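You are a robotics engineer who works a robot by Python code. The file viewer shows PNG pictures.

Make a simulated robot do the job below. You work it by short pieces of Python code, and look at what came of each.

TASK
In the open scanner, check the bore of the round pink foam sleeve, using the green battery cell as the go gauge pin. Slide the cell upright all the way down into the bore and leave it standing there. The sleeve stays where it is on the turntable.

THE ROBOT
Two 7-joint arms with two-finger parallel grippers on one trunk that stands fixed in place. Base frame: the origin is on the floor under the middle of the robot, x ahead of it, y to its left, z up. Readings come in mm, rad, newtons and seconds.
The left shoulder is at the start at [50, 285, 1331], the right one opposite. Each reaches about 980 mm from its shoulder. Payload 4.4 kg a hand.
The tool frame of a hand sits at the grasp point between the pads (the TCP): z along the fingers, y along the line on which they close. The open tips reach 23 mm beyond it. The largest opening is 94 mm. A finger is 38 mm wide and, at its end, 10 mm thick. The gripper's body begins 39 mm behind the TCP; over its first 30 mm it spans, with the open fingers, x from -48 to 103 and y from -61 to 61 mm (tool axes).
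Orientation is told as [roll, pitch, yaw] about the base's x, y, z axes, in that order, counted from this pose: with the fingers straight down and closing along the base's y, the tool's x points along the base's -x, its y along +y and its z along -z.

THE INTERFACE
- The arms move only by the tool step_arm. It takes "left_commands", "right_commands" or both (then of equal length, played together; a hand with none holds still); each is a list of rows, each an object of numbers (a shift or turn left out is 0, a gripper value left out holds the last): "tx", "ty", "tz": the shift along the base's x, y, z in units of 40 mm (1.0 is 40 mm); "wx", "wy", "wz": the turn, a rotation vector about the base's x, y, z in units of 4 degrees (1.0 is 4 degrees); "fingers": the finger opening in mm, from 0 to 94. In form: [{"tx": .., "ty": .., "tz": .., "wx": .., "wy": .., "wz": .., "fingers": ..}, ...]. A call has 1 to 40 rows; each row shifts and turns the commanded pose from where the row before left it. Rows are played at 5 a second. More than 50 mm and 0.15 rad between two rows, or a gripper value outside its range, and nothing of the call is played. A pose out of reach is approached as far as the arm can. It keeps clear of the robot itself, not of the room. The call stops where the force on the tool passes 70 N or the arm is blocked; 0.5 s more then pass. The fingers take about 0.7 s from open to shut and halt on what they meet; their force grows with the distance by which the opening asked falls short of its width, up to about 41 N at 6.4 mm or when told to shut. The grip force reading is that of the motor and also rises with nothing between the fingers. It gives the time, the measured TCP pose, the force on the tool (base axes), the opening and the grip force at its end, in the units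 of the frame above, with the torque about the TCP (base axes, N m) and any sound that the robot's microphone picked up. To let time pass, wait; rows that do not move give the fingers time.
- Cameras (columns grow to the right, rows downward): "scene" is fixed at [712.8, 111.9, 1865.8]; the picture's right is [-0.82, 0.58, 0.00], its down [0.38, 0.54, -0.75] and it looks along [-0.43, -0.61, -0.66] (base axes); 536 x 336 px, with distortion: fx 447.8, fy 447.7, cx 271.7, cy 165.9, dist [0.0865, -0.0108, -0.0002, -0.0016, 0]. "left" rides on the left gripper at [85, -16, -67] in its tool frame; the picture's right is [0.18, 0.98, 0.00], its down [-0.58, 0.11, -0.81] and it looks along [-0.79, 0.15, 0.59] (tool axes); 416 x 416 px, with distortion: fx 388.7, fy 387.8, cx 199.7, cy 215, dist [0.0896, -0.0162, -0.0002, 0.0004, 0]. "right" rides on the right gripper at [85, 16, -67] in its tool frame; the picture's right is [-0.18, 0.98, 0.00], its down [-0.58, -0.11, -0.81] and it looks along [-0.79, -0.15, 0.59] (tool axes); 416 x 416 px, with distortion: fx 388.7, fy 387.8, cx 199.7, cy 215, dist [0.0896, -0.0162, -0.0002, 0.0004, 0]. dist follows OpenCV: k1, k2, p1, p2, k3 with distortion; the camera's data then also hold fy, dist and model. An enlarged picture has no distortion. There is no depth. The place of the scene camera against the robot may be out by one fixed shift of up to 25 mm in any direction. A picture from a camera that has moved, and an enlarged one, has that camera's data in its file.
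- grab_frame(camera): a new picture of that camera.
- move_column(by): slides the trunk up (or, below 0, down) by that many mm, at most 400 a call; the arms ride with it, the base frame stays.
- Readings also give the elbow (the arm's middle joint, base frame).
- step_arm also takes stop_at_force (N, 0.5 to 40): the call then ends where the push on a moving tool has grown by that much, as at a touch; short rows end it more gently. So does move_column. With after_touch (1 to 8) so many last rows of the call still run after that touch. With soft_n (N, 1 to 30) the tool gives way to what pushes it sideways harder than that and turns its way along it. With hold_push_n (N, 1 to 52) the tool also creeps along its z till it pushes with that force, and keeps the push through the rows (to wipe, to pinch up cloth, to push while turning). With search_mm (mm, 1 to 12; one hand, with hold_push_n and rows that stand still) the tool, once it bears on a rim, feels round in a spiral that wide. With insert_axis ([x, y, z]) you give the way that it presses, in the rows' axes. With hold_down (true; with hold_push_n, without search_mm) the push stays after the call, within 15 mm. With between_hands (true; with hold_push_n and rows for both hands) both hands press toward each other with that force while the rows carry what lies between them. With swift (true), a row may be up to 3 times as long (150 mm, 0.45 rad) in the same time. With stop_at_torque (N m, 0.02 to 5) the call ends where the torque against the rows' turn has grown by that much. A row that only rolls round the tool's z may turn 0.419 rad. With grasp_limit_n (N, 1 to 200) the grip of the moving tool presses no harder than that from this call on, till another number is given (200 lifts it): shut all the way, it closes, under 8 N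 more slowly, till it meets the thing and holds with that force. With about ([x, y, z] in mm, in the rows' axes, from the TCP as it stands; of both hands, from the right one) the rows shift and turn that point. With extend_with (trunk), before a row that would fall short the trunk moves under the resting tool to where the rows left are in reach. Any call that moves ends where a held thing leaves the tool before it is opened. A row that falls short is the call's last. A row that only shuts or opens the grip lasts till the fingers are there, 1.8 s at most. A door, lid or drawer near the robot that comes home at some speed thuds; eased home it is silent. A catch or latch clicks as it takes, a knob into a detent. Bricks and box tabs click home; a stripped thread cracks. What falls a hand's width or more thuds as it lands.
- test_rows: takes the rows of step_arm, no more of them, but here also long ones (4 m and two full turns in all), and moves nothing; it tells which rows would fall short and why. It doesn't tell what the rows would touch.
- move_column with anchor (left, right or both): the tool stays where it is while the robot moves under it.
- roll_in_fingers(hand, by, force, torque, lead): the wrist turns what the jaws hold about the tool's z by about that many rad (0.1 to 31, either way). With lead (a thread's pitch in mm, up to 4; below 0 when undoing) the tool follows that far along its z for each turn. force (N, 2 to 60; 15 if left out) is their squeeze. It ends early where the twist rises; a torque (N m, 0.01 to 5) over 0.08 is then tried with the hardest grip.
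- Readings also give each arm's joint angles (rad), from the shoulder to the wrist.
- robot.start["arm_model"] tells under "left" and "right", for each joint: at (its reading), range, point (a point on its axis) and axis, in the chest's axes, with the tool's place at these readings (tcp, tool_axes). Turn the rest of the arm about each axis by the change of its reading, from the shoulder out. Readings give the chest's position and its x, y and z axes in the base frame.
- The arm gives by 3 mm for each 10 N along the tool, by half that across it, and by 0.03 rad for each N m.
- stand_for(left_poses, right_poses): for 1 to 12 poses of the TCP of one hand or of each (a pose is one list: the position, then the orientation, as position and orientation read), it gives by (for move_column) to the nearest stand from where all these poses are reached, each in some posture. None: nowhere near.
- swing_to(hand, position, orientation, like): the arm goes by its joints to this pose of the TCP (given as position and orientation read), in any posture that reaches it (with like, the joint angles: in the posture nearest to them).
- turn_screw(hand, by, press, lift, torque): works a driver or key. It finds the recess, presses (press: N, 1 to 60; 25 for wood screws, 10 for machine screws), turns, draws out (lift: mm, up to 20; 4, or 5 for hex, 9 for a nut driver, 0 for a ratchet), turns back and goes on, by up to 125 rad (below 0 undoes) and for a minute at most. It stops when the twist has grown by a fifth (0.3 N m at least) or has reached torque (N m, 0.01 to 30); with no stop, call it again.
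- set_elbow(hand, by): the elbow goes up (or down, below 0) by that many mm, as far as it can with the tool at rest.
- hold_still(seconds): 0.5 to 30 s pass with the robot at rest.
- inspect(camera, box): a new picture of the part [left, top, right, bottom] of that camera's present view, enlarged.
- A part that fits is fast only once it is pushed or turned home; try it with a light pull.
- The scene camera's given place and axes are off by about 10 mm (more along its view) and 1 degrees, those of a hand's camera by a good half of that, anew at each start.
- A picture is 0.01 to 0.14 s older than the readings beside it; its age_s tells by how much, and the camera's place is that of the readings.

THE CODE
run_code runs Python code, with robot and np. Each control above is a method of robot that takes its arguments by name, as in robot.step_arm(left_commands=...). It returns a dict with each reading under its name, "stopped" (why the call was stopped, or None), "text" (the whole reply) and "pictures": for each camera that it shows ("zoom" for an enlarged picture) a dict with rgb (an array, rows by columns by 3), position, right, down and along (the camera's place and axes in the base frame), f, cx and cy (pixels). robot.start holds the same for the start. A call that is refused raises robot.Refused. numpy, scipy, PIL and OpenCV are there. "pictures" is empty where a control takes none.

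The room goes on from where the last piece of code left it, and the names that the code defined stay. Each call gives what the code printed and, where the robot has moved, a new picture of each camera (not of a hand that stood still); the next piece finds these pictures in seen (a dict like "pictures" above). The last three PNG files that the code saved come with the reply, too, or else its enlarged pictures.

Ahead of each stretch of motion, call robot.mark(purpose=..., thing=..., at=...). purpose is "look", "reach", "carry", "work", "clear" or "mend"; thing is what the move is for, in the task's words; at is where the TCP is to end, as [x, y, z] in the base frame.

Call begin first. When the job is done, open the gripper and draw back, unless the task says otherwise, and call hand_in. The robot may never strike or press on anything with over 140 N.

Request:
begin()

```text
The code runs in /workdir/runs/start0.
t: 0.0
left_position: [431.2, -35.8, 1474.6]
left_orientation: [-0.003, 0.0, 0.002]
left_contact_force: [0.5, 0.5, 0.2]
left_torque: [-0.01, 0.03, -0.01]
left_opening: 94.3
left_finger_force: 0.1
left_joint angles: [2.091, 0.206, -1.391, 1.655, -1.026, 1.785, -1.585]
left_elbow: [407.5, 353.4, 1538.7]
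right_position: [226.6, -271.9, 1404.9]
right_orientation: [0.003, -0.001, 0.0]
right_contact_force: [0.2, -0.4, -0.5]
right_torque: [0.0, -0.03, 0.0]
right_opening: 94.0
right_finger_force: 0.0
right_joint angles: [1.716, 0.953, -0.707, 2.505, -0.658, 2.011, -1.332]
right_elbow: [300.8, -621.5, 1382.2]
trunk travel left (down, up): [-410.0, 153.0]
chest position: [-0.3, -0.2, 1330.0]
chest axes: [[1.0, 0.0, 0.0], [0.0, 1.0, 0.0], [0.0, 0.0, 1.0]]
at 0 s; pictures: scene, right, left
```

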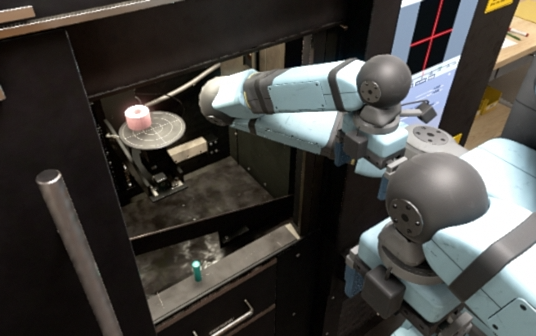

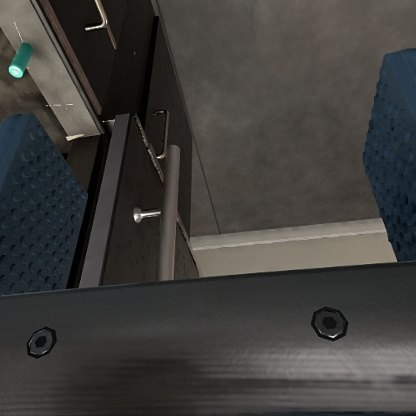

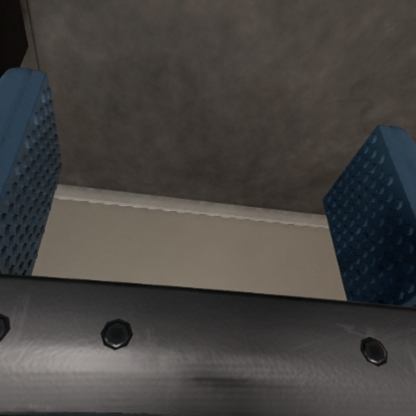

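```python
import json
print({k:v for k,v in robot.start.items() if k not in('pictures','text')})
for k,p in robot.start['pictures'].items():
    print(k,{a:b for a,b in p.items() if a!='rgb'})
from PIL import Image
def save(p,name,scale=1):
    im=Image.fromarray(np.asarray(p['rgb']).astype(np.uint8))
    if scale!=1: im=im.resize((int(im.width*scale),int(im.height*scale)),Image.LANCZOS)
    im.save(name)
z1=robot.inspect(camera='scene',box=[90,70,230,210])['pictures']['zoom']; save(z1,'z1.png')
z2=robot.inspect(camera='scene',box=[130,190,330,336])['pictures']['zoom']; save(z2,'z2.png')
z3=robot.inspect(camera='scene',box=[0,0,536,336])['pictures']['zoom']; save(z3,'z3.png',2)
for z in (z1,z2,z3): print(z['rgb'].shape,{a:b for a,b in z.items() if a!='rgb'})
```

```text
{'stopped': None, 't': 0.0, 'left_position': [431.2, -35.8, 1474.6], 'left_orientation': [-0.003, 0.0, 0.002], 'left_contact_force': [0.5, 0.5, 0.2], 'left_torque': [-0.01, 0.03, -0.01], 'left_opening': 94.3, 'left_finger_force': 0.1, 'left_joint angles': [2.091, 0.206, -1.391, 1.655, -1.026, 1.785, -1.585], 'left_elbow': [407.5, 353.4, 1538.7], 'right_position': [226.6, -271.9, 1404.9], 'right_orientation': [0.003, -0.001, 0.0], 'right_contact_force': [0.2, -0.4, -0.5], 'right_torque': [0.0, -0.03, 0.0], 'right_opening': 94.0, 'right_finger_force': 0.0, 'right_joint angles': [1.716, 0.953, -0.707, 2.505, -0.658, 2.011, -1.332], 'right_elbow': [300.8, -621.5, 1382.2], 'trunk travel left (down, up)': [-410.0, 153.0], 'chest position': [-0.3, -0.2, 1330.0], 'chest axes': [[1.0, 0.0, 0.0], [0.0, 1.0, 0.0], [0.0, 0.0, 1.0]], 'arm_model': {'left': {'at': [2.09178, 0.20665, -1.39138, 1.6551, -1.02556, 1.78495, -1.58476], 'range': [[-1.15192, 2.96706], [-0.40143, 2.56563], [-2.56563, 2.56563], [0.03491, 2.51327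], [-2.86234, 2.86234], [-2.00713, 2.00713], [-3.00197, 3.00197]], 'point': [[50.0, 209.4, 0.0], [50.0, 285.0, 0.0], [157.0, 310.9, 61.4], [408.3, 351.9, 209.7], [427.2, 229.4, 247.1], [431.2, -36.3, 305.2], [431.2, -36.4, 250.2]], 'axis': [[0.0, -1.0, 0.0], [-0.4977, 0.0, 0.8674], [-0.8489, -0.2053, -0.4871], [0.5215, -0.1747, -0.8352], [-0.0146, 0.9768, -0.2135], [0.9999, 0.015, 0.0002], [-0.0002, 0.001, 1.0]], 'slides': [False, False, False, False, False, False, False], 'tcp': [431.2, -36.5, 143.2], 'tool_axes': [[-1.0, -0.001, -0.0002], [-0.001, 1.0, -0.001], [0.0002, -0.001, -1.0]]}, 'right': {'at': [1.71548, 0.95365, -0.70633, 2.50472, -0.65764, 2.00992, -1.33099], 'range': [[-1.15192, 2.96706], [-0.40143, 2.56563], [-2.56563, 2.56563], [0.03491, 2.51327], [-2.86234, 2.86234], [-2.00713, 2.00713], [-3.00197, 3.00197]], 'point': [[50.0, -209.4, 0.0], [50.0, -285.0, 0.0], [122.2, -387.8, 10.5], [298.8, -620.0, 51.6], [284.9, -511.1, 120.5], [226.6, -272.0, 236.3], [226.6, -272.0, 181.3]], 'axis': [[0.0, -1.0, 0.0], [0.1441, 0.0, -0.9896], [0.5727, -0.8155, 0.0834], [-0.7074, -0.4403, 0.5529], [-0.2142, 0.879, 0.426], [-0.9716, -0.2366, -0.0002], [0.0, 0.001, -1.0]], 'slides': [False, False, False, False, False, False, False], 'tcp': [226.6, -271.9, 74.3], 'tool_axes': [[-1.0, 0.0009, 0.0], [0.0009, 1.0, 0.001], [0.0, 0.001, -1.0]]}}}
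scene {'position': array([ 712.8,  111.9, 1865.8]), 'right': array([-0.8167,  0.577 ,  0.    ]), 'down': array([ 0.3806,  0.5387, -0.7516]), 'along': array([-0.4337, -0.6138, -0.6596]), 'f': 447.8, 'cx': 271.7, 'cy': 165.9, 'fy': 447.7, 'dist': array([ 0.0865, -0.0108, -0.0002, -0.0016,  0.    ]), 'model': 'radial', 'age_s': 0.038}
right {'position': array([ 143.3, -257.3, 1473.4]), 'right': array([0.1849, 0.9827, 0.0014]), 'down': array([ 0.5808, -0.1104,  0.8066]), 'along': array([ 0.7928, -0.1484, -0.5912]), 'f': 388.7, 'cx': 199.7, 'cy': 215.0, 'fy': 387.8, 'dist': array([ 0.0896, -0.0162, -0.0002,  0.0004,  0.    ]), 'model': 'radial', 'age_s': 0.026}
left {'position': array([ 346.2,  -52. , 1541.3]), 'right': array([-1.838e-01,  9.829e-01,  1.000e-04]), 'down': array([0.5813, 0.1085, 0.8064]), 'along': array([ 0.7927,  0.1482, -0.5914]), 'f': 388.7, 'cx': 199.7, 'cy': 215.0, 'fy': 387.8, 'dist': array([ 0.0896, -0.0162, -0.0002,  0.0004,  0.    ]), 'model': 'radial', 'age_s': 0.03}
(332, 536, 3) {'position': array([ 712.8,  111.9, 1865.8]), 'right': array([-0.8167,  0.577 ,  0.    ]), 'down': array([ 0.3806,  0.5387, -0.7516]), 'along': array([-0.4337, -0.6138, -0.6596]), 'f': 1065.6, 'cx': 530.1, 'cy': 227.0, 'age_s': 0.038}
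(332, 536, 3) {'position': array([ 712.8,  111.9, 1865.8]), 'right': array([-0.8167,  0.577 ,  0.    ]), 'down': array([ 0.3806,  0.5387, -0.7516]), 'along': array([-0.4337, -0.6138, -0.6596]), 'f': 1030.7, 'cx': 362.3, 'cy': -55.1, 'age_s': 0.038}
(332, 536, 3) {'position': array([ 712.8,  111.9, 1865.8]), 'right': array([-0.8167,  0.577 ,  0.    ]), 'down': array([ 0.3806,  0.5387, -0.7516]), 'along': array([-0.4337, -0.6138, -0.6596]), 'f': 447.3, 'cx': 270.6, 'cy': 163.7, 'age_s': 0.038}
at 0 s; pictures: z1.png, z2.png, z3.png
```

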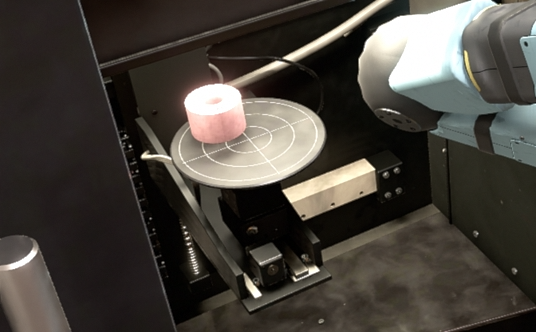

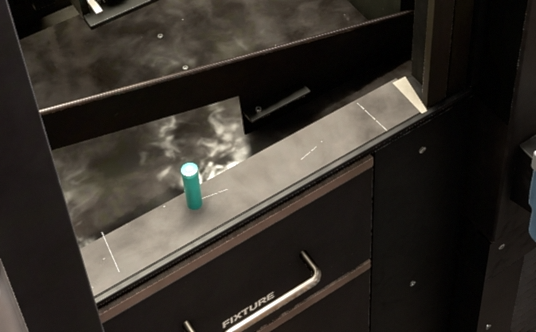

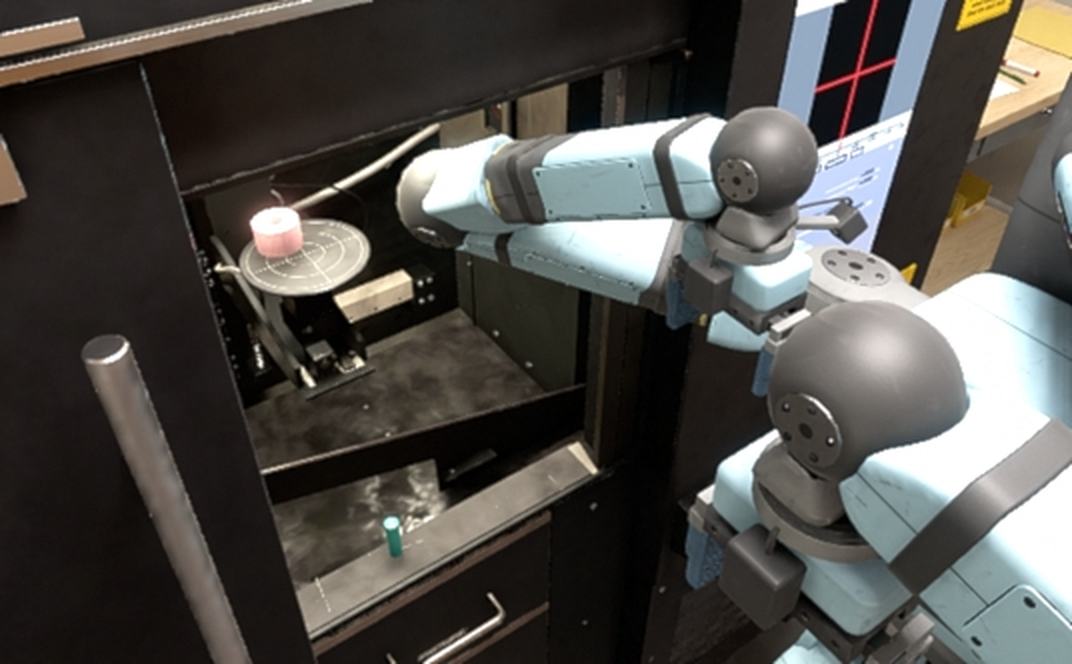

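```python
a=robot.inspect(camera='scene',box=[170,250,226,290])['pictures']['zoom']; save(a,'z1.png',2)
b=robot.inspect(camera='right',box=[0,25,70,95])['pictures']['zoom']; save(b,'z2.png',2)
c=robot.inspect(camera='scene',box=[108,90,198,156])['pictures']['zoom']; save(c,'z3.png',2)
for z in (a,b,c): print(z['rgb'].shape,{a_:b_ for a_,b_ in z.items() if a_!='rgb'})
```

```text
(332, 536, 3) {'position': array([ 712.8,  111.9, 1865.8]), 'right': array([-0.8167,  0.577 ,  0.    ]), 'down': array([ 0.3806,  0.5387, -0.7516]), 'along': array([-0.4337, -0.6138, -0.6596]), 'f': 3736.2, 'cx': 877.4, 'cy': -696.3, 'age_s': 0.038}
(416, 416, 3) {'position': array([ 143.3, -257.3, 1473.4]), 'right': array([0.1849, 0.9827, 0.0014]), 'down': array([ 0.5808, -0.1104,  0.8066]), 'along': array([ 0.7928, -0.1484, -0.5912]), 'f': 2366.4, 'cx': 1183.4, 'cy': 1128.0, 'age_s': 0.026}
(332, 536, 3) {'position': array([ 712.8,  111.9, 1865.8]), 'right': array([-0.8167,  0.577 ,  0.    ]), 'down': array([ 0.3806,  0.5387, -0.7516]), 'along': array([-0.4337, -0.6138, -0.6596]), 'f': 2259.3, 'cx': 860.4, 'cy': 381.1, 'age_s': 0.038}
at 0 s; pictures: z1.png, z2.png, z3.png
```

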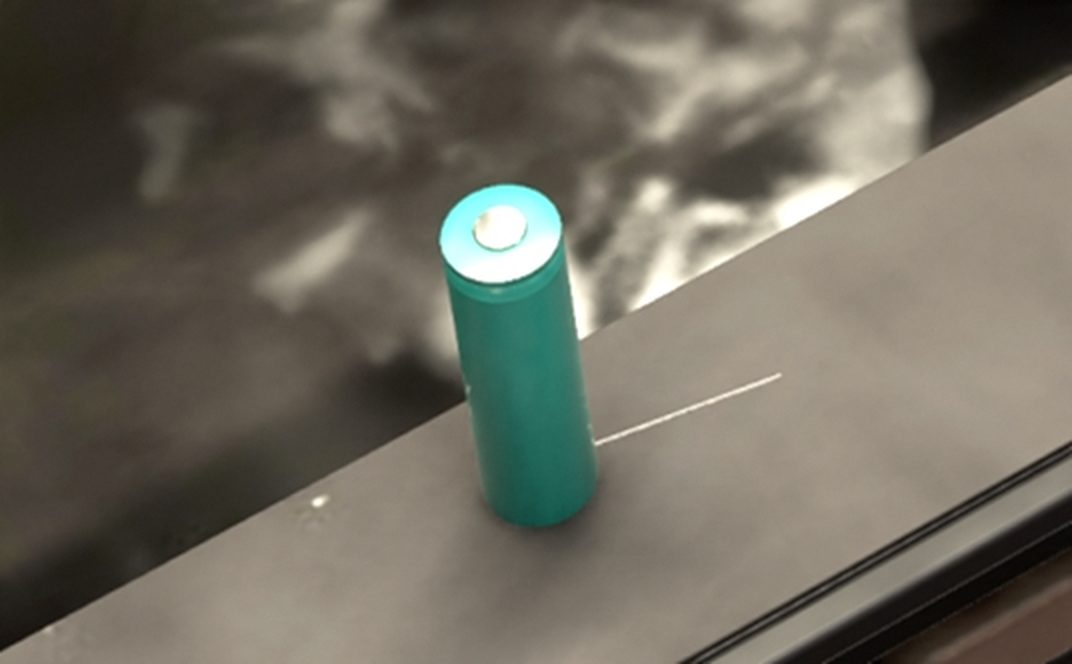

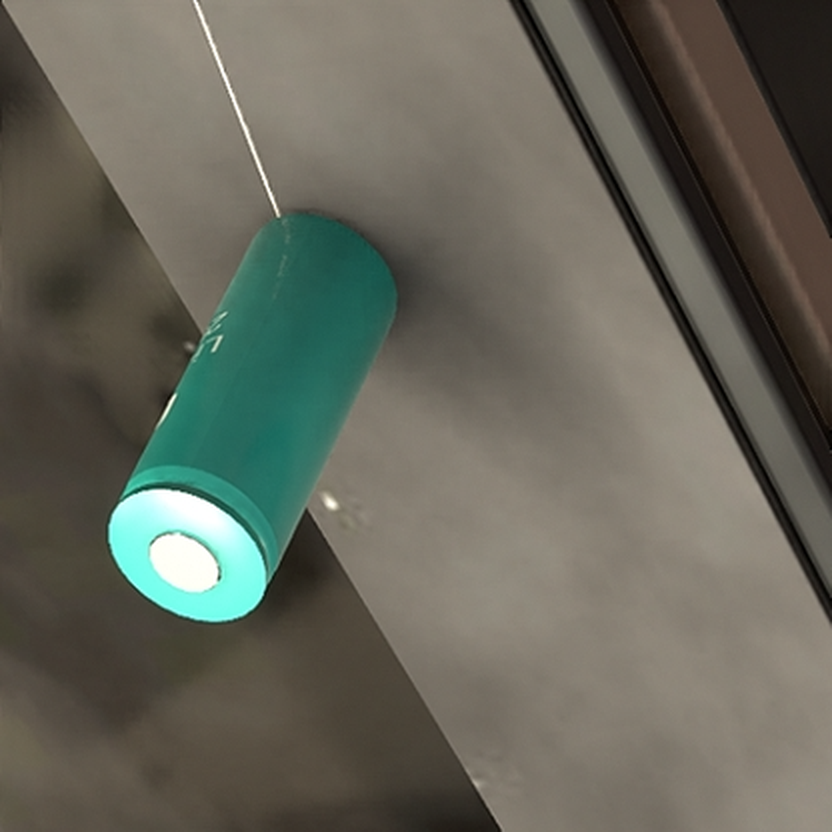

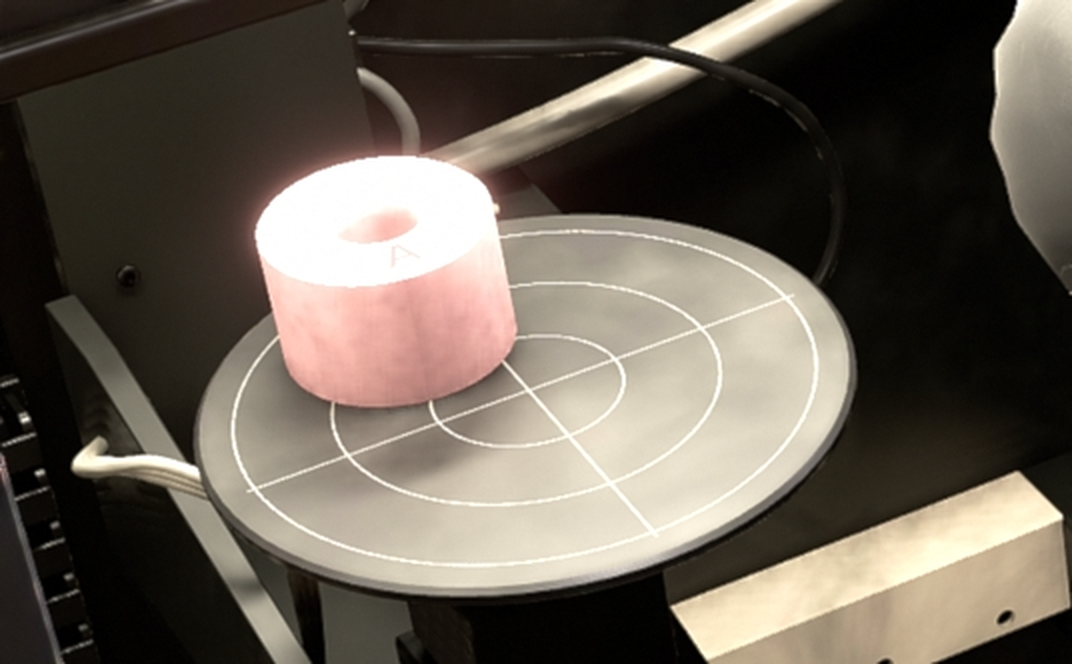

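```python
import cv2
def ray(p,u,v):
    if 'dist' in p:
        K=np.array([[p['f'],0,p['cx']],[0,p.get('fy',p['f']),p['cy']],[0,0,1]])
        x,y=cv2.undistortPoints(np.array([[[u,v]]],float),K,np.array(p['dist'],float))[0,0]
    else:
        x=(u-p['cx'])/p['f'];y=(v-p['cy'])/p['f']
    d=x*np.array(p['right'])+y*np.array(p['down'])+np.array(p['along'])
    return np.array(p['position'],float),d/np.linalg.norm(d)
def tri(*rs):
    A=np.zeros((3,3));B=np.zeros(3)
    for o,d in rs:
        M=np.eye(3)-np.outer(d,d);A+=M;B+=M@o
    X=np.linalg.solve(A,B)
    return X,[float(np.linalg.norm(np.cross(X-o,d))) for o,d in rs]
def proj(p,X):
    r=np.array(X,float)-p['position']
    x=r@p['right']/(r@p['along']);y=r@p['down']/(r@p['along'])
    if 'dist' in p:
        k1,k2,p1,p2,k3=p['dist'];r2=x*x+y*y;g=1+k1*r2+k2*r2*r2
        x,y=x*g+2*p1*x*y+p2*(r2+2*x*x),y*g+p1*(r2+2*y*y)+2*p2*x*y
    return np.array([p['cx']+p['f']*x,p['cy']+p.get('fy',p['f'])*y])
def hit(r,ax,val):
    o,d=r;return o+d*(val-o[ax])/d[ax]
np.set_printoptions(precision=3,suppress=True)
top=tri(ray(a,500/2,228/2),ray(b,185/2,562/2));print('top',top)
bot=tri(ray(a,540/2,480/2),ray(b,328/2,273/2));print('bot',bot)
print('speck',tri(ray(a,319/2,500/2),ray(b,330/2,501/2)))
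print('dia',122/2/a['f']*((top[0]-a['position'])@a['along']))
S=robot.start['pictures']['scene'];R0=robot.start['pictures']['right']
d=robot.inspect(camera='right',box=[0,0,210,300])['pictures']['zoom']; save(d,'z1.png',2)
e=robot.inspect(camera='scene',box=[240,180,360,280])['pictures']['zoom']; save(e,'z2.png',2)
for z in (d,e): print(z['rgb'].shape,{a_:b_ for a_,b_ in z.items() if a_!='rgb'})
```

```text
top (array([ 461.062, -603.19 ,  902.142]), [15.78600381274033, 15.786003812740478])
bot (array([ 461.99 , -603.726,  831.513]), [14.3631040111341, 14.36310401113408])
speck (array([ 493.839, -619.856,  834.944]), [15.16531266296875, 15.165312662968654])
dia 19.326466375170703
(416, 416, 3) {'position': array([ 143.3, -257.3, 1473.4]), 'right': array([0.185, 0.983, 0.001]), 'down': array([ 0.581, -0.11 ,  0.807]), 'along': array([ 0.793, -0.148, -0.591]), 'f': 548.0, 'cx': 299.5, 'cy': 296.3, 'age_s': 0.026}
(332, 536, 3) {'position': array([ 712.8,  111.9, 1865.8]), 'right': array([-0.817,  0.577,  0.   ]), 'down': array([ 0.381,  0.539, -0.752]), 'along': array([-0.434, -0.614, -0.66 ]), 'f': 1494.5, 'cx': 173.8, 'cy': -47.2, 'age_s': 0.038}
at 0 s; pictures: z1.png, z2.png
```

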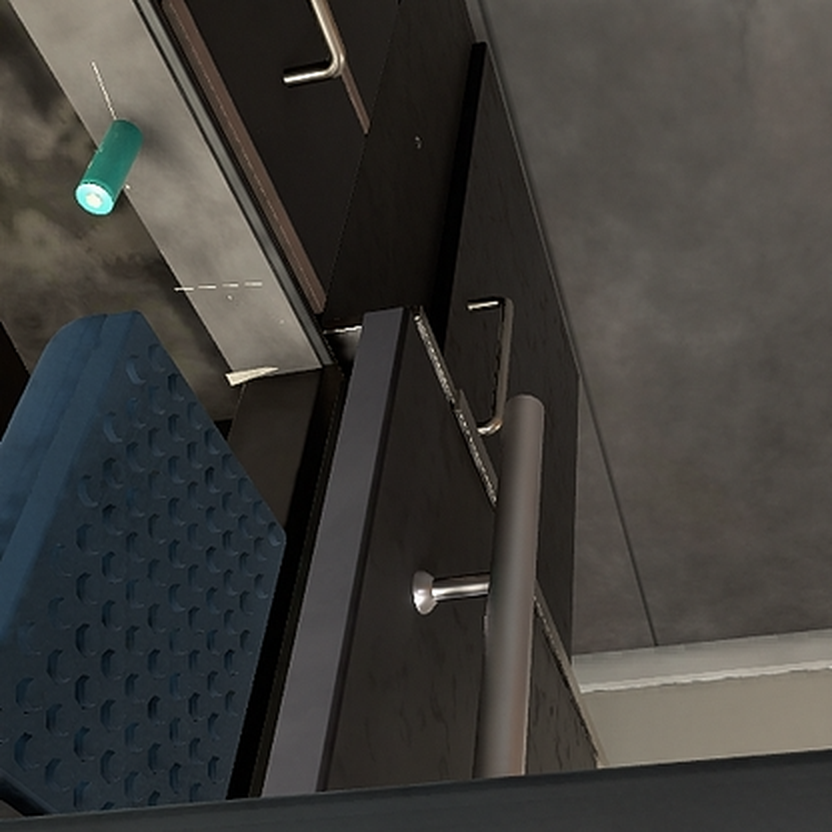

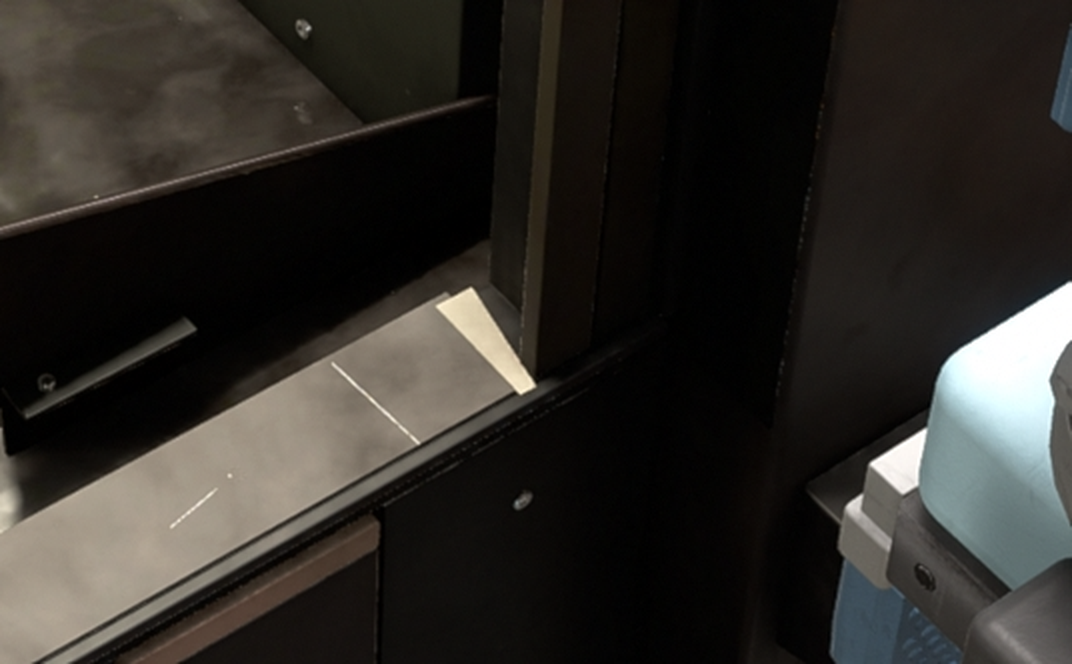

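```python
from PIL import ImageDraw
def overlay(p,pts,name,scale=2,lines=()):
    im=Image.fromarray(np.asarray(p['rgb']).astype(np.uint8)); im=im.resize((im.width*scale,im.height*scale),Image.LANCZOS)
    dr=ImageDraw.Draw(im)
    for X in pts:
        u,v=(proj(p,X)+0.5)*scale; dr.line([u-6,v,u+6,v],fill=(255,0,0));dr.line([u,v-6,u,v+6],fill=(255,0,0))
    for L in lines:
        q=[tuple((proj(p,X)+0.5)*scale) for X in L]; dr.line(q,fill=(0,255,0))
    im.save(name)
pts=[[226.6,-272,1566.3],[431.2,-36.3,1635.2],[300.8,-621.5,1382.2],[226.6,-271.9,1404.9],[431.2,-35.8,1474.6],[143.3,-257.3,1473.4],[50,-285,1331],
[226.6,-271.9-47,1404.9-23],[226.6,-271.9+47,1404.9-23],[431.2,-35.8-47,1474.6-23],[431.2,-35.8+47,1474.6-23]]
f1=robot.inspect(camera='scene',box=[300,40,460,210])['pictures']['zoom']; overlay(f1,pts,'z1.png')
f2=robot.inspect(camera='scene',box=[330,140,536,336])['pictures']['zoom']; overlay(f2,pts,'z2.png')
overlay(z3,pts,'z3.png')
for z in (f1,f2): print(z['f'],z['cx'],z['cy'])
```

```text
878.3 58.0 245.2
766.4 67.3 44.1
at 0 s; pictures: z1.png, z2.png, z3.png
```

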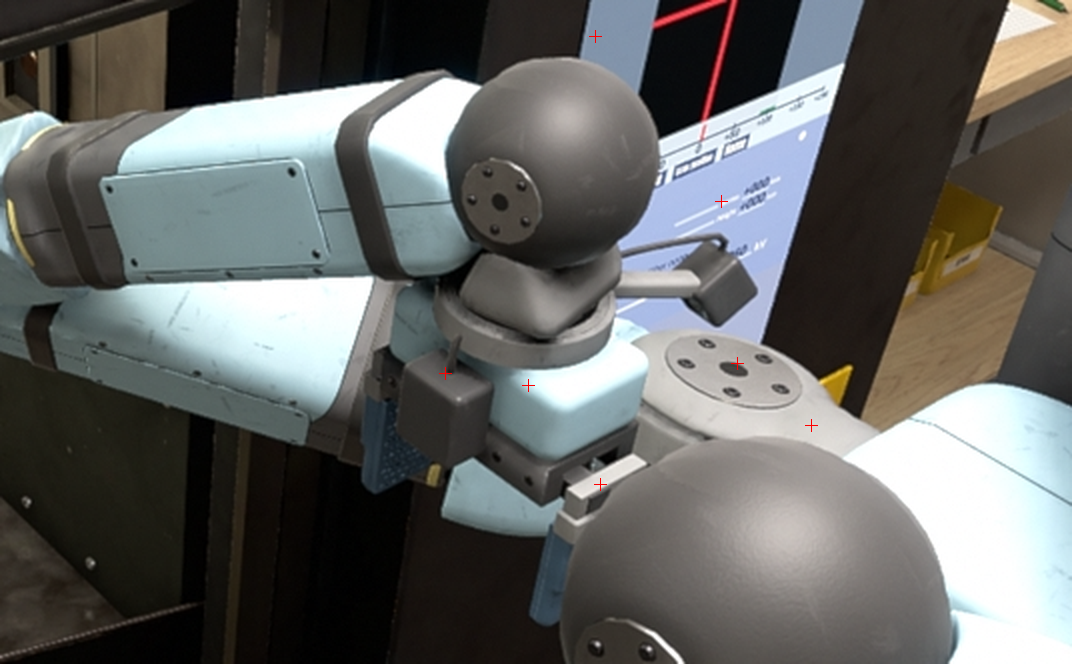

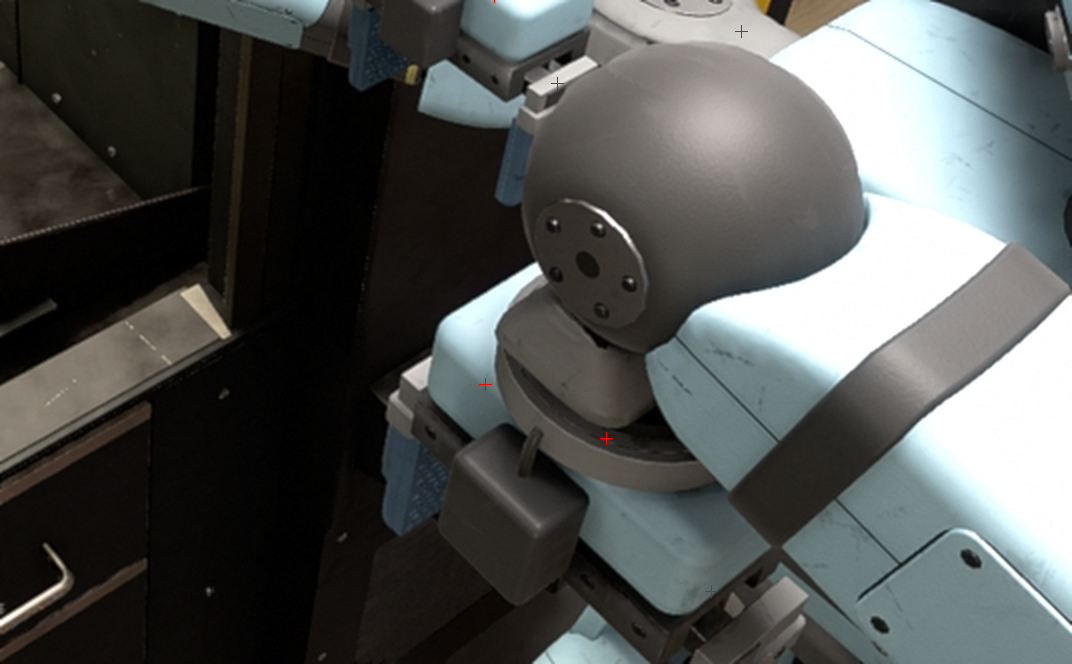

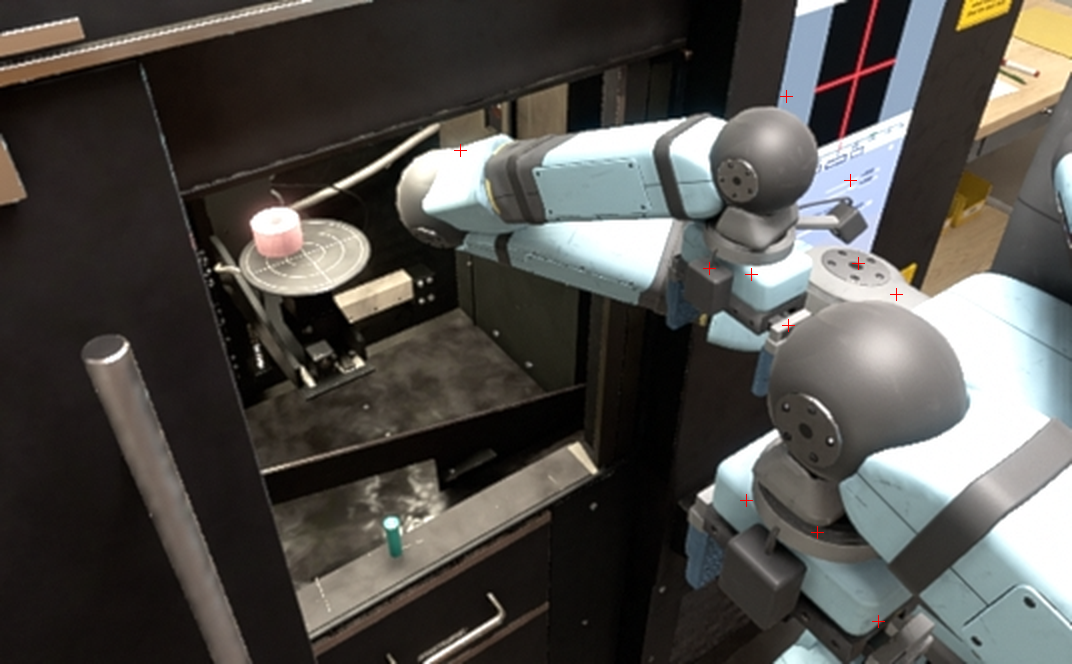

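```python
from scipy.optimize import least_squares
from scipy.spatial.transform import Rotation as Rot
def adj(p,x):
    q=dict(p);Rm=Rot.from_rotvec(x[3:6]).as_matrix()
    q['position']=np.array(p['position'])+x[:3]
    for k in('right','down','along'): q[k]=Rm@np.array(p[k])
    return q
def h(u,v,s=2): return (u/s-0.5+0.5/s*0, v/s-0.5)
WR=np.array([226.3,-272.2,1566.3]);WL=np.array([430.9,-36.0,1636])
axR=np.array([0.9716,0.2366,0]);axL=np.array([1,0.015,0])
edgeR=[(447,160),(553,58),(660,165),(478,88),(628,88),(630,235),(553,267)]
edgeL=[(523,190),(690,42),(865,205),(570,85),(810,85),(835,268),(545,283)]
common=[((a,500,228),(b,185,562)),((a,540,480),(b,328,273)),((a,319,500),(b,330,501)),((a,780,375),(d,93,63))]
def res(x):
    r=list(x[:3]/18)+list(x[3:6]/0.015)+list(x[6:9]/4)+list(x[9:12]/0.007)
    rb,rc=x[12],x[13]
    for W,ed,p in((WR,edgeR,f1),(WL,edgeL[:5],f2)):
        for uv in ed:
            o,dd=ray(adj(p,x),*h(*uv)); r.append((np.linalg.norm(np.cross(W-o,dd))-rb)/1.0)
    for W,ax,uv,p in((WR,axR,(500,202),f1),(WL,axL,(587,264),f2)):
        o,dd=ray(adj(p,x),*h(*uv)); r+=list(np.cross(W+ax*rc-o,dd)/1.5)
    for (p,u,v),(q,u2,v2) in common:
        X,e_=tri(ray(adj(p,x),*h(u,v)),ray(adj(q,x[6:12]),*h(u2,v2))); r.append(e_[0]/0.7)
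    return np.array(r)
sol=least_squares(res,np.r_[np.zeros(12),40,38],x_scale=np.r_[[10]*3,[.01]*3,[10]*3,[.01]*3,10,10]);X0=sol.x
print(X0,sol.fun)
for (p,u,v),(q,u2,v2) in common: print(tri(ray(adj(p,X0),*h(u,v)),ray(adj(q,X0[6:12]),*h(u2,v2))))
overlay(adj(f1,X0),pts,'z1.png');overlay(adj(z3,X0),pts,'z3.png')
```

```text
[-18.403 -12.127  27.449  -0.007   0.018  -0.006   0.039  -0.287   0.199
  -0.001  -0.     -0.001  38.391  36.007] [-1.022 -0.674  1.525 -0.498  1.222 -0.371  0.01  -0.072  0.05  -0.108
 -0.062 -0.072 -0.328 -0.179  0.198  0.739 -0.791  0.629 -0.525 -0.052
 -0.433  0.169  0.357  0.217  0.007 -0.032  0.025 -0.042  0.044  0.014
  0.026  0.338  0.023  0.259]
(array([ 430.361, -581.012,  967.992]), [0.017974087072103608, 0.017974087071966478])
(array([ 430.662, -579.822,  905.393]), [0.2367987397781287, 0.23679873977831553])
(array([ 460.844, -596.553,  905.656]), [0.015765353977060356, 0.01576535397719231])
(array([ 389.867, -575.863,  905.624]), [0.18159267653686822, 0.18159267653687305])
at 0 s; pictures: z1.png, z3.png
```

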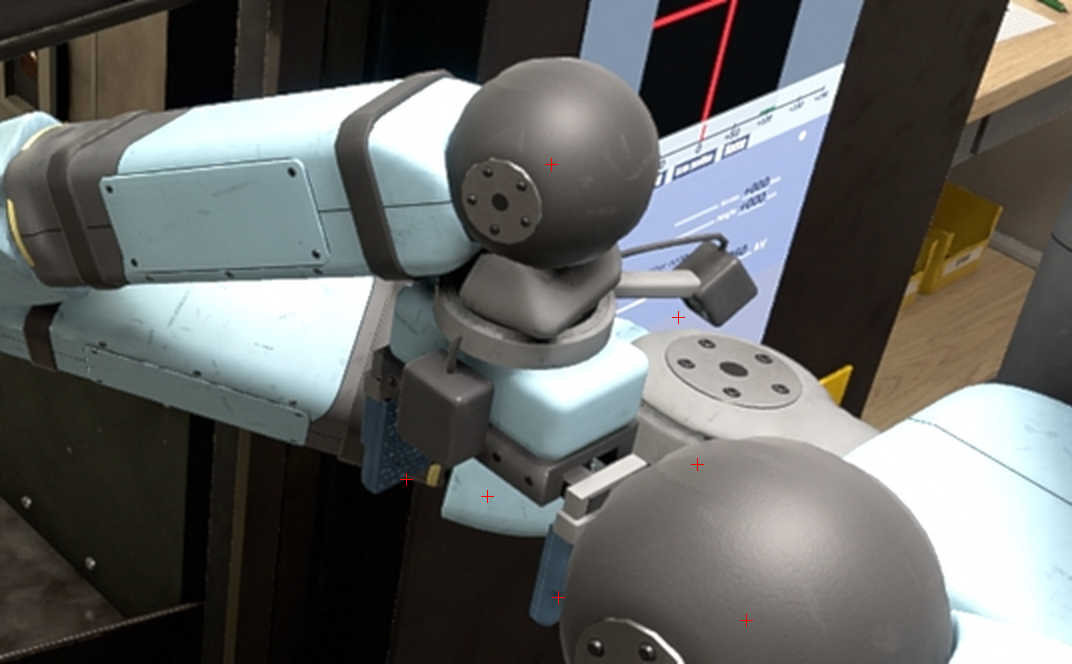

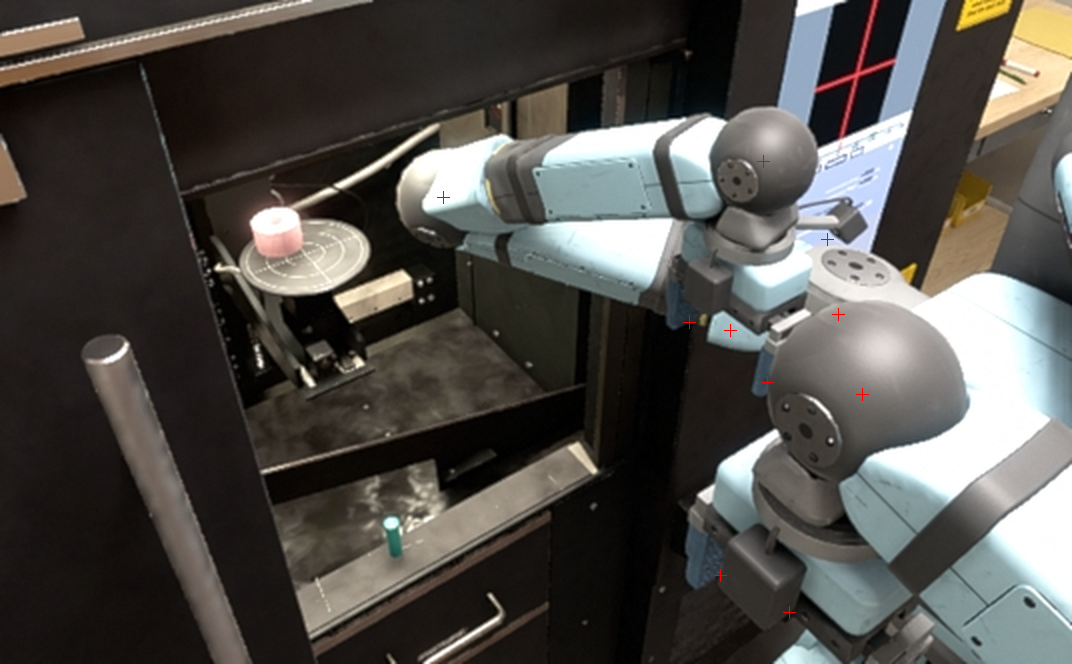

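```python
Z3=adj(z3,X0);D=adj(d,X0[6:12]);E=adj(e,X0);C=adj(c,X0);A=adj(a,X0)
zs=904
print('sill front',[hit(ray(Z3,*h(*uv)),2,zs) for uv in((312,640),(597,473))])
print('sill back',[hit(ray(Z3,*h(*uv)),2,zs) for uv in((297,586),(572,446))])
print('sill right cam front',[hit(ray(D,*h(*uv)),2,zs) for uv in((130,0),(322,366))],'back',[hit(ray(D,*h(*uv)),2,zs) for uv in((0,8),(230,372))])
print('jamb',[hit(ray(E,*h(*uv)),2,zs) for uv in((490,285),(522,315),(535,380),(590,350),(660,315))])
print('door bottom',[hit(ray(D,*h(*uv)),2,zs) for uv in((364,312),(406,308))])
print('door edge in rightcam',[ray(D,*h(*uv))[1][:2]/np.linalg.norm(ray(D,*h(*uv))[1][:2]) for uv in((364,312),(262,795),(406,308),(317,790),(525,400),(500,770))])
print('door edge in scene',[ray(Z3,*h(*uv))[1][:2]/np.linalg.norm(ray(Z3,*h(*uv))[1][:2]) for uv in((141,65),(312,650),(106,350),(218,660))])
o,dd=ray(C,*h(377,226))
for r in (1000,1100,1200,1300,1400):
    P=o+dd*r; dep=(P-o)@C['along']; print(r,P,'OD',242/2/C['f']*dep*0.955,'ID',80/2/C['f']*dep*.955,'table',660/2/C['f']*dep*.96)
def bright(p,name,g=0.5,s=2):
    q=dict(p);q['rgb']=(255*(np.asarray(p['rgb'])/255.)**g);save(q,name,s)
bright(z3,'z3.png')
g1=robot.inspect(camera='scene',box=[60,10,360,200])['pictures']['zoom'];bright(g1,'z1.png');print(g1['f'],g1['cx'],g1['cy'])
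```

```text
sill front [array([ 574.387, -528.145,  904.   ]), array([ 129.82 , -536.288,  904.   ])]
sill back [array([ 558.185, -608.823,  904.   ]), array([ 127.977, -598.392,  904.   ])]
sill right cam front [array([ 364.471, -540.694,  904.   ]), array([ 613.007, -539.66 ,  904.   ])] back [array([ 355.835, -607.687,  904.   ]), array([ 606.365, -604.042,  904.   ])]
jamb [array([ 107.49 , -594.609,  904.   ]), array([ 106.799, -572.401,  904.   ]), array([ 125.272, -539.757,  904.   ]), array([  95.05 , -539.368,  904.   ]), array([  56.881, -537.424,  904.   ])]
door bottom [array([ 574.294, -494.881,  904.   ]), array([ 576.271, -466.96 ,  904.   ])]
door edge in rightcam [array([ 0.876, -0.482]), array([ 0.872, -0.489]), array([ 0.9  , -0.435]), array([ 0.895, -0.446]), array([ 0.96 , -0.279]), array([ 0.959, -0.283])]
door edge in scene [array([-0.184, -0.983]), array([-0.183, -0.983]), array([-0.049, -0.999]), array([-0.027, -1.   ])]
1000 [ 455.38  -712.033 1360.481] OD 48.70414718416748 ID 16.10054452369173 table 133.5249346886267
1100 [ 431.479 -793.214 1307.204] OD 53.57456190258423 ID 17.710598976060904 table 146.8774281574894
1200 [ 407.577 -874.394 1253.927] OD 58.44497662100098 ID 19.32065342843008 table 160.22992162635205
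1300 [ 383.676 -955.575 1200.651] OD 63.31539133941773 ID 20.930707880799254 table 173.58241509521477
1400 [  359.774 -1036.756  1147.374] OD 68.18580605783448 ID 22.540762333168427 table 186.9349085640774
790.0 373.1 271.6
at 0 s; pictures: z3.png, z1.png
```

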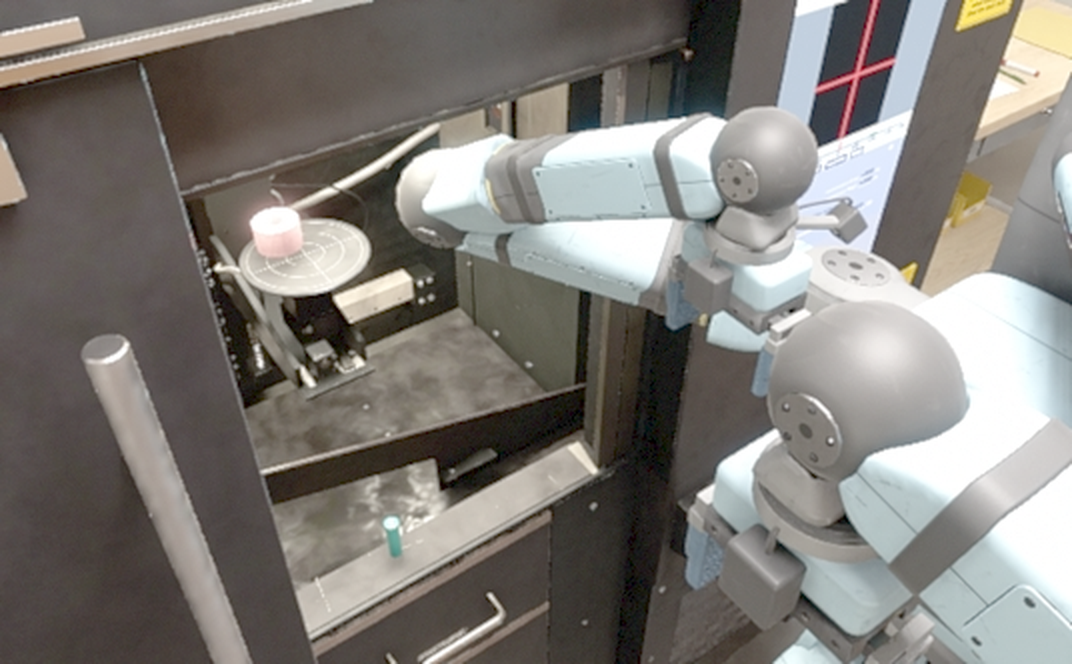

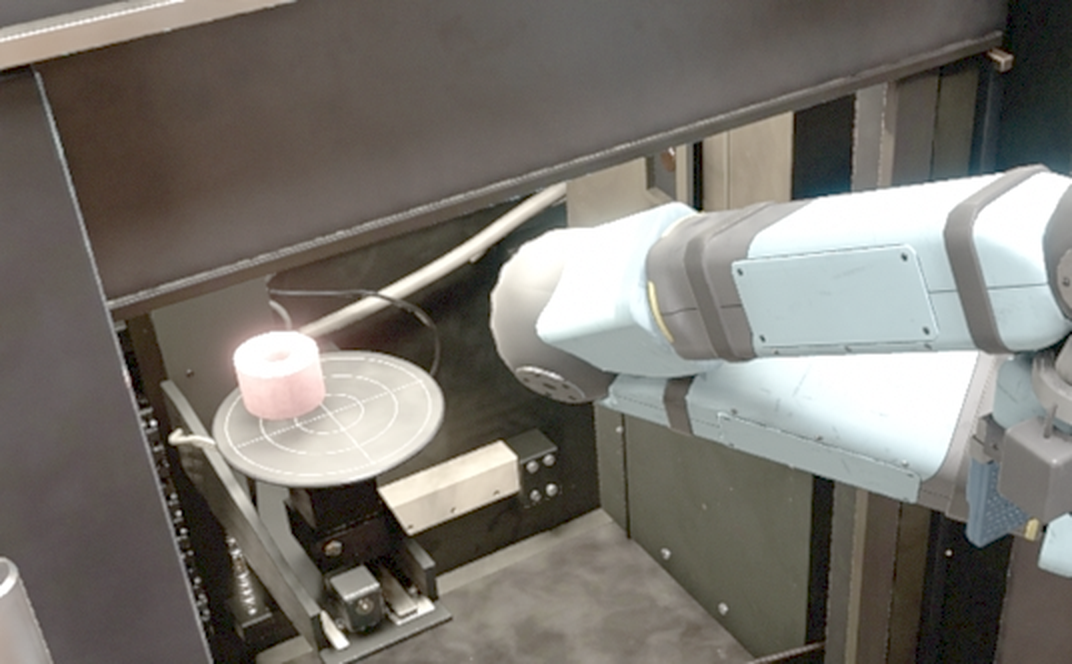

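```python
print('header',[hit(ray(Z3,*h(*uv)),1,-530) for uv in((183,193),(688,42))])
AM=robot.start['arm_model']['right'];LIM=np.array(AM['range'])
def fk(q,cz=1330.):
    Rm=np.eye(3);t=np.zeros(3);P=[]
    for i in range(7):
        p=np.array(AM['point'][i]);ax=np.array(AM['axis'][i]);ax=ax/np.linalg.norm(ax)
        P.append(Rm@p+t)
        Ri=Rot.from_rotvec(ax*(q[i]-AM['at'][i])).as_matrix()
        t=t+Rm@(p-Ri@p);Rm=Rm@Ri
    off=np.array([0,0,cz])
    return Rm@np.array(AM['tcp'])+t+off,Rm@np.array(AM['tool_axes']).T,np.array(P)+off
R00=np.diag([-1.,1,-1])
def R_of(rpy): return Rot.from_euler('xyz',rpy).as_matrix()@R00
def rpy_of(Rm): return Rot.from_matrix(Rm@R00).as_euler('xyz')
def Rside(yaw,tilt):
    y,t=np.radians([yaw,tilt]);z=np.array([np.cos(y)*np.cos(t),np.sin(y)*np.cos(t),-np.sin(t)])
    x=np.array([np.cos(y)*np.sin(t),np.sin(y)*np.sin(t),np.cos(t)]);return np.c_[x,np.cross(z,x),z]
def ik(P,Rm,q0,elb=None,cz=1330.,w=0.01):
    def f(q):
        p,r,J=fk(q,cz);e_=list(p-P)+list(300*Rot.from_matrix(r@Rm.T).as_rotvec())
        e_+=list(w*(J[3]-elb)) if elb is not None else list(1.0*(q-q0))
        return e_
    s=least_squares(f,np.clip(q0,LIM[:,0]+1e-3,LIM[:,1]-1e-3),bounds=(LIM[:,0],LIM[:,1]));return s.x,np.linalg.norm(s.fun[:6])
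q0=np.array(robot.start['right_joint angles']);print(fk(q0)[0],fk(q0)[2][3])
rng=np.random.default_rng(0)
for nm,P,el in(('cell',[431,-581,970],[50,-300,900]),('sleeve',[405,-880,1325],[260,-500,1000])):
    seen_=[]
    for k in range(14):
        q,e_=ik(np.array(P,float),Rside(-62,22),rng.uniform(LIM[:,0],LIM[:,1]),np.array(el))
        if e_<1 and not any(np.allclose(q,s,atol=.05) for s in seen_): seen_.append(q);print(nm,q,fk(q)[2][3],fk(q)[2][5])
def rows_to(P0,R0_,P1,R1,n):
    dv=(np.array(P1)-P0)/40/n;w=np.degrees(Rot.from_matrix(R1@R0_.T).as_rotvec())/4/n
    return [dict(tx=dv[0],ty=dv[1],tz=dv[2],wx=w[0],wy=w[1],wz=w[2]) for _ in range(n)]
P0=np.array(robot.start['right_position']);Rs=R_of(robot.start['right_orientation'])
r=robot.test_rows(right_commands=rows_to(P0,Rs,[390,-500,1060],Rside(-62,22),20));print(r)
```

```text
header [array([ 573.558, -530.   , 1530.471]), array([  56.794, -530.   , 1527.926])]
[ 226.63  -271.925 1404.211] [ 298.998 -619.829 1381.753]
cell [-0.123 -0.026  0.458  2.047  2.441  0.965  0.745] [  16.002 -282.875  910.92 ] [ 360.514 -448.386 1030.733]
cell [ 1.444 -0.401  2.305  2.047 -2.496  0.718 -2.063] [ 437.546 -134.521 1267.12 ] [ 360.411 -448.443 1030.605]
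cell [-0.124 -0.026  0.458  2.047 -0.701 -0.964 -2.396] [  15.931 -282.834  910.926] [ 360.45  -448.379 1030.644]
cell [ 1.444 -0.401  2.305  2.047  0.645 -0.717  1.079] [ 437.565 -134.525 1267.227] [ 360.496 -448.428 1030.673]
sleeve [ 0.841  0.437  0.98   1.786  2.862  1.343 -0.352] [ 335.779 -477.931 1089.382] [ 334.48  -747.398 1385.732]
sleeve [ 0.406  0.731  0.819  1.786  0.004 -1.411 -3.002] [ 181.974 -576.364 1057.092] [ 334.483 -747.35  1385.628]
sleeve [ 0.655  0.558  0.895  1.786 -0.16  -1.389  3.002] [ 271.822 -520.555 1061.49 ] [ 334.484 -747.351 1385.632]
sleeve [-0.126  1.046  0.846  1.786 -2.862  1.344  0.617] [  38.19  -655.869 1132.248] [ 334.467 -747.424 1385.772]
{'stopped': None, 'text': 'right hand would fall short: row 1, 2, 3, 4, 5, 6, 7, 8, 9, 11, 13, 15 (row 1: joint 4, 6 at its end (1 is at the shoulder); short by 7.0 mm and 0.035 rad; another posture of the arm reaches the last pose; with extend_with the robot looks for a place from which the rows are in reach)', 'right hand would fall short': 'row 1, 2, 3, 4, 5, 6, 7, 8, 9, 11, 13, 15 (row 1: joint 4, 6 at its end (1 is at the shoulder); short by 7.0 mm and 0.035 rad; another posture of the arm reaches the last pose; with extend_with the robot looks for a place from which the rows are in reach)', 'pictures': {}}
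at 0 s; pictures: scene
```

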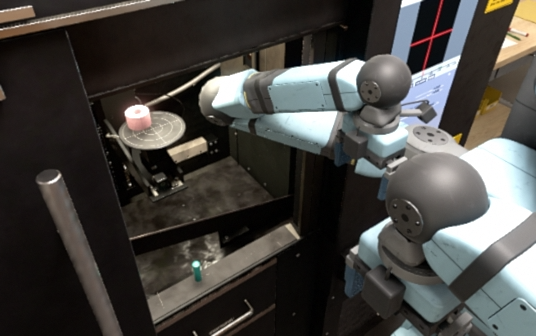

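```python
BOX={'jamb':([-600,-610,0],[125,-535,2000]),'panel':([-600,-540,0],[40,-470,2000]),'door':([580,-610,850],[1300,-465,1700]),'header':([-600,-610,1525],[1300,-525,2000]),
'sill':([-600,-610,0],[1300,-520,905]),'handle':([650,-470,900],[700,-395,1500]),'lefthand':([320,-110,1445],[490,300,1700])}
def dbox(p,b): return np.linalg.norm(np.maximum(0,np.maximum(np.array(b[0])-p,p-np.array(b[1]))),axis=-1)
def body(q,cz=1330.):
    p,r,J=fk(q,cz);out=[]
    for s in np.linspace(.2,1,9): out.append((J[1]+(J[3]-J[1])*s,58))
    for s in np.linspace(0,1,10): out.append((J[3]+(J[5]-J[3])*s,55-13*s))
    for v,rad in(([0,0,-90],50),([95,16,-80],25),([0,52,5],22),([0,-52,5],22),([0,50,-55],22),([0,-50,-55],22),([-35,0,-60],22)): out.append((p+r@np.array(v),rad))
    return np.array([o[0] for o in out]),np.array([o[1] for o in out])
def clear(q,cz=1330.):
    Pp,rad=body(q,cz);dd={k:float((dbox(Pp,b_)-rad).min()) for k,b_ in BOX.items()};k=min(dd,key=dd.get);return k,round(dd[k])
def margin(q): return float(np.min(np.minimum(q-LIM[:,0],LIM[:,1]-q)))
Psl=np.array([405,-880,1325.])
for yaw,tilt in((-90,20),(-80,20),(-70,20),(-45,20),(-30,20),(-90,45),(-30,45),(120,120),(120,110),(90,120),(150,120),(180,90)):
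  for el in([200,-560,1080],[300,-500,1080]):
    best=[]
    for qi in([.5,.6,.8,1.8,-.3,-1.3,-2.6],[.5,.6,.8,1.8,.3,-1.3,2.6],[.5,.6,.8,1.8,2.5,1.3,0],[.5,.6,.8,1.8,-2.5,1.3,0],[.5,.6,.8,1.8,0,-1.3,0],[.5,.6,.8,1.8,0,1.3,0]):
        q,e_=ik(Psl,Rside(yaw,tilt),np.array(qi),np.array(el))
        if e_<1 and margin(q)>0.02 and not any(np.allclose(q,s,atol=.05) for s in best): best.append(q);print(yaw,tilt,q,fk(q)[2][3].round(),clear(q),round(margin(q),2))
```

```text
-90 20 [ 0.488  0.729  0.636  1.706 -0.521 -1.519 -2.648] [ 207. -574. 1068.] ('jamb', -4) 0.35
-90 20 [0.489 0.729 0.636 1.706 2.62  1.519 0.493] [ 208. -574. 1068.] ('jamb', -4) 0.24
-90 20 [ 0.728  0.498  0.778  1.706 -0.748 -1.331 -2.905] [ 302. -498. 1069.] ('jamb', 85) 0.1
-90 20 [0.728 0.499 0.778 1.706 2.394 1.331 0.236] [ 302. -498. 1069.] ('jamb', 85) 0.47
-80 20 [ 0.463  0.709  0.709  1.753 -0.361 -1.445 -2.781] [ 202. -568. 1059.] ('jamb', -6) 0.22
-80 20 [0.463 0.709 0.709 1.754 2.781 1.446 0.36 ] [ 202. -568. 1059.] ('jamb', -6) 0.08
-80 20 [0.723 0.488 0.835 1.754 2.583 1.302 0.066] [ 301. -495. 1066.] ('jamb', 86) 0.28
-70 20 [ 0.45   0.693  0.782  1.783 -0.184 -1.393 -2.931] [ 199. -564. 1053.] ('jamb', -6) 0.07
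-70 20 [ 0.727  0.484  0.894  1.784  2.779  1.305 -0.11 ] [ 301. -494. 1066.] ('jamb', 87) 0.08
-45 20 [ 0.465  0.682  0.944  1.775  0.286 -1.39   2.946] [ 202. -562. 1053.] ('jamb', -3) 0.06
-45 20 [ 0.765  0.517  1.032  1.775  0.092 -1.449  2.638] [ 304. -508. 1080.] ('jamb', 82) 0.36
-30 20 [ 0.495  0.703  1.017  1.715  0.545 -1.473  2.726] [ 206. -569. 1063.] ('jamb', -3) 0.28
-30 20 [ 0.495  0.703  1.017  1.715 -2.596  1.474 -0.416] [ 206. -569. 1063.] ('jamb', -3) 0.27
-30 20 [ 0.796  0.564  1.094  1.715  0.313 -1.596  2.46 ] [ 303. -525. 1095.] ('jamb', 73) 0.41
-30 20 [ 0.796  0.564  1.094  1.715 -2.829  1.596 -0.682] [ 303. -525. 1095.] ('jamb', 73) 0.03
-90 45 [ 0.655  0.816  0.594  1.574 -0.326 -1.894 -2.697] [ 233. -599. 1118.] ('jamb', 4) 0.11
-90 45 [0.655 0.816 0.594 1.574 2.815 1.894 0.444] [ 234. -599. 1118.] ('jamb', 4) 0.05
-90 45 [ 0.866  0.609  0.729  1.574 -0.652 -1.765 -2.946] [ 316. -536. 1123.] ('jamb', 72) 0.06
-90 45 [0.866 0.61  0.729 1.574 2.489 1.765 0.195] [ 316. -536. 1123.] ('jamb', 72) 0.24
-30 45 [ 0.62   0.826  0.867  1.581  0.38  -1.868  2.775] [ 219. -604. 1115.] ('jamb', -7) 0.14
-30 45 [ 0.621  0.827  0.867  1.581 -2.762  1.868 -0.367] [ 219. -604. 1115.] ('jamb', -7) 0.1
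-30 45 [ 0.889  0.671  0.945  1.581  0.044 -1.923  2.505] [ 305. -559. 1138.] ('jamb', 58) 0.08
90 120 [ 0.953  0.675  0.706  1.455 -0.599 -1.986  0.202] [ 319. -558. 1157.] ('jamb', 64) 0.02
90 120 [ 0.953  0.676  0.706  1.455  2.542  1.986 -2.94 ] [ 319. -558. 1157.] ('jamb', 64) 0.02
at 0 s; pictures: none, as the robot has not moved
```

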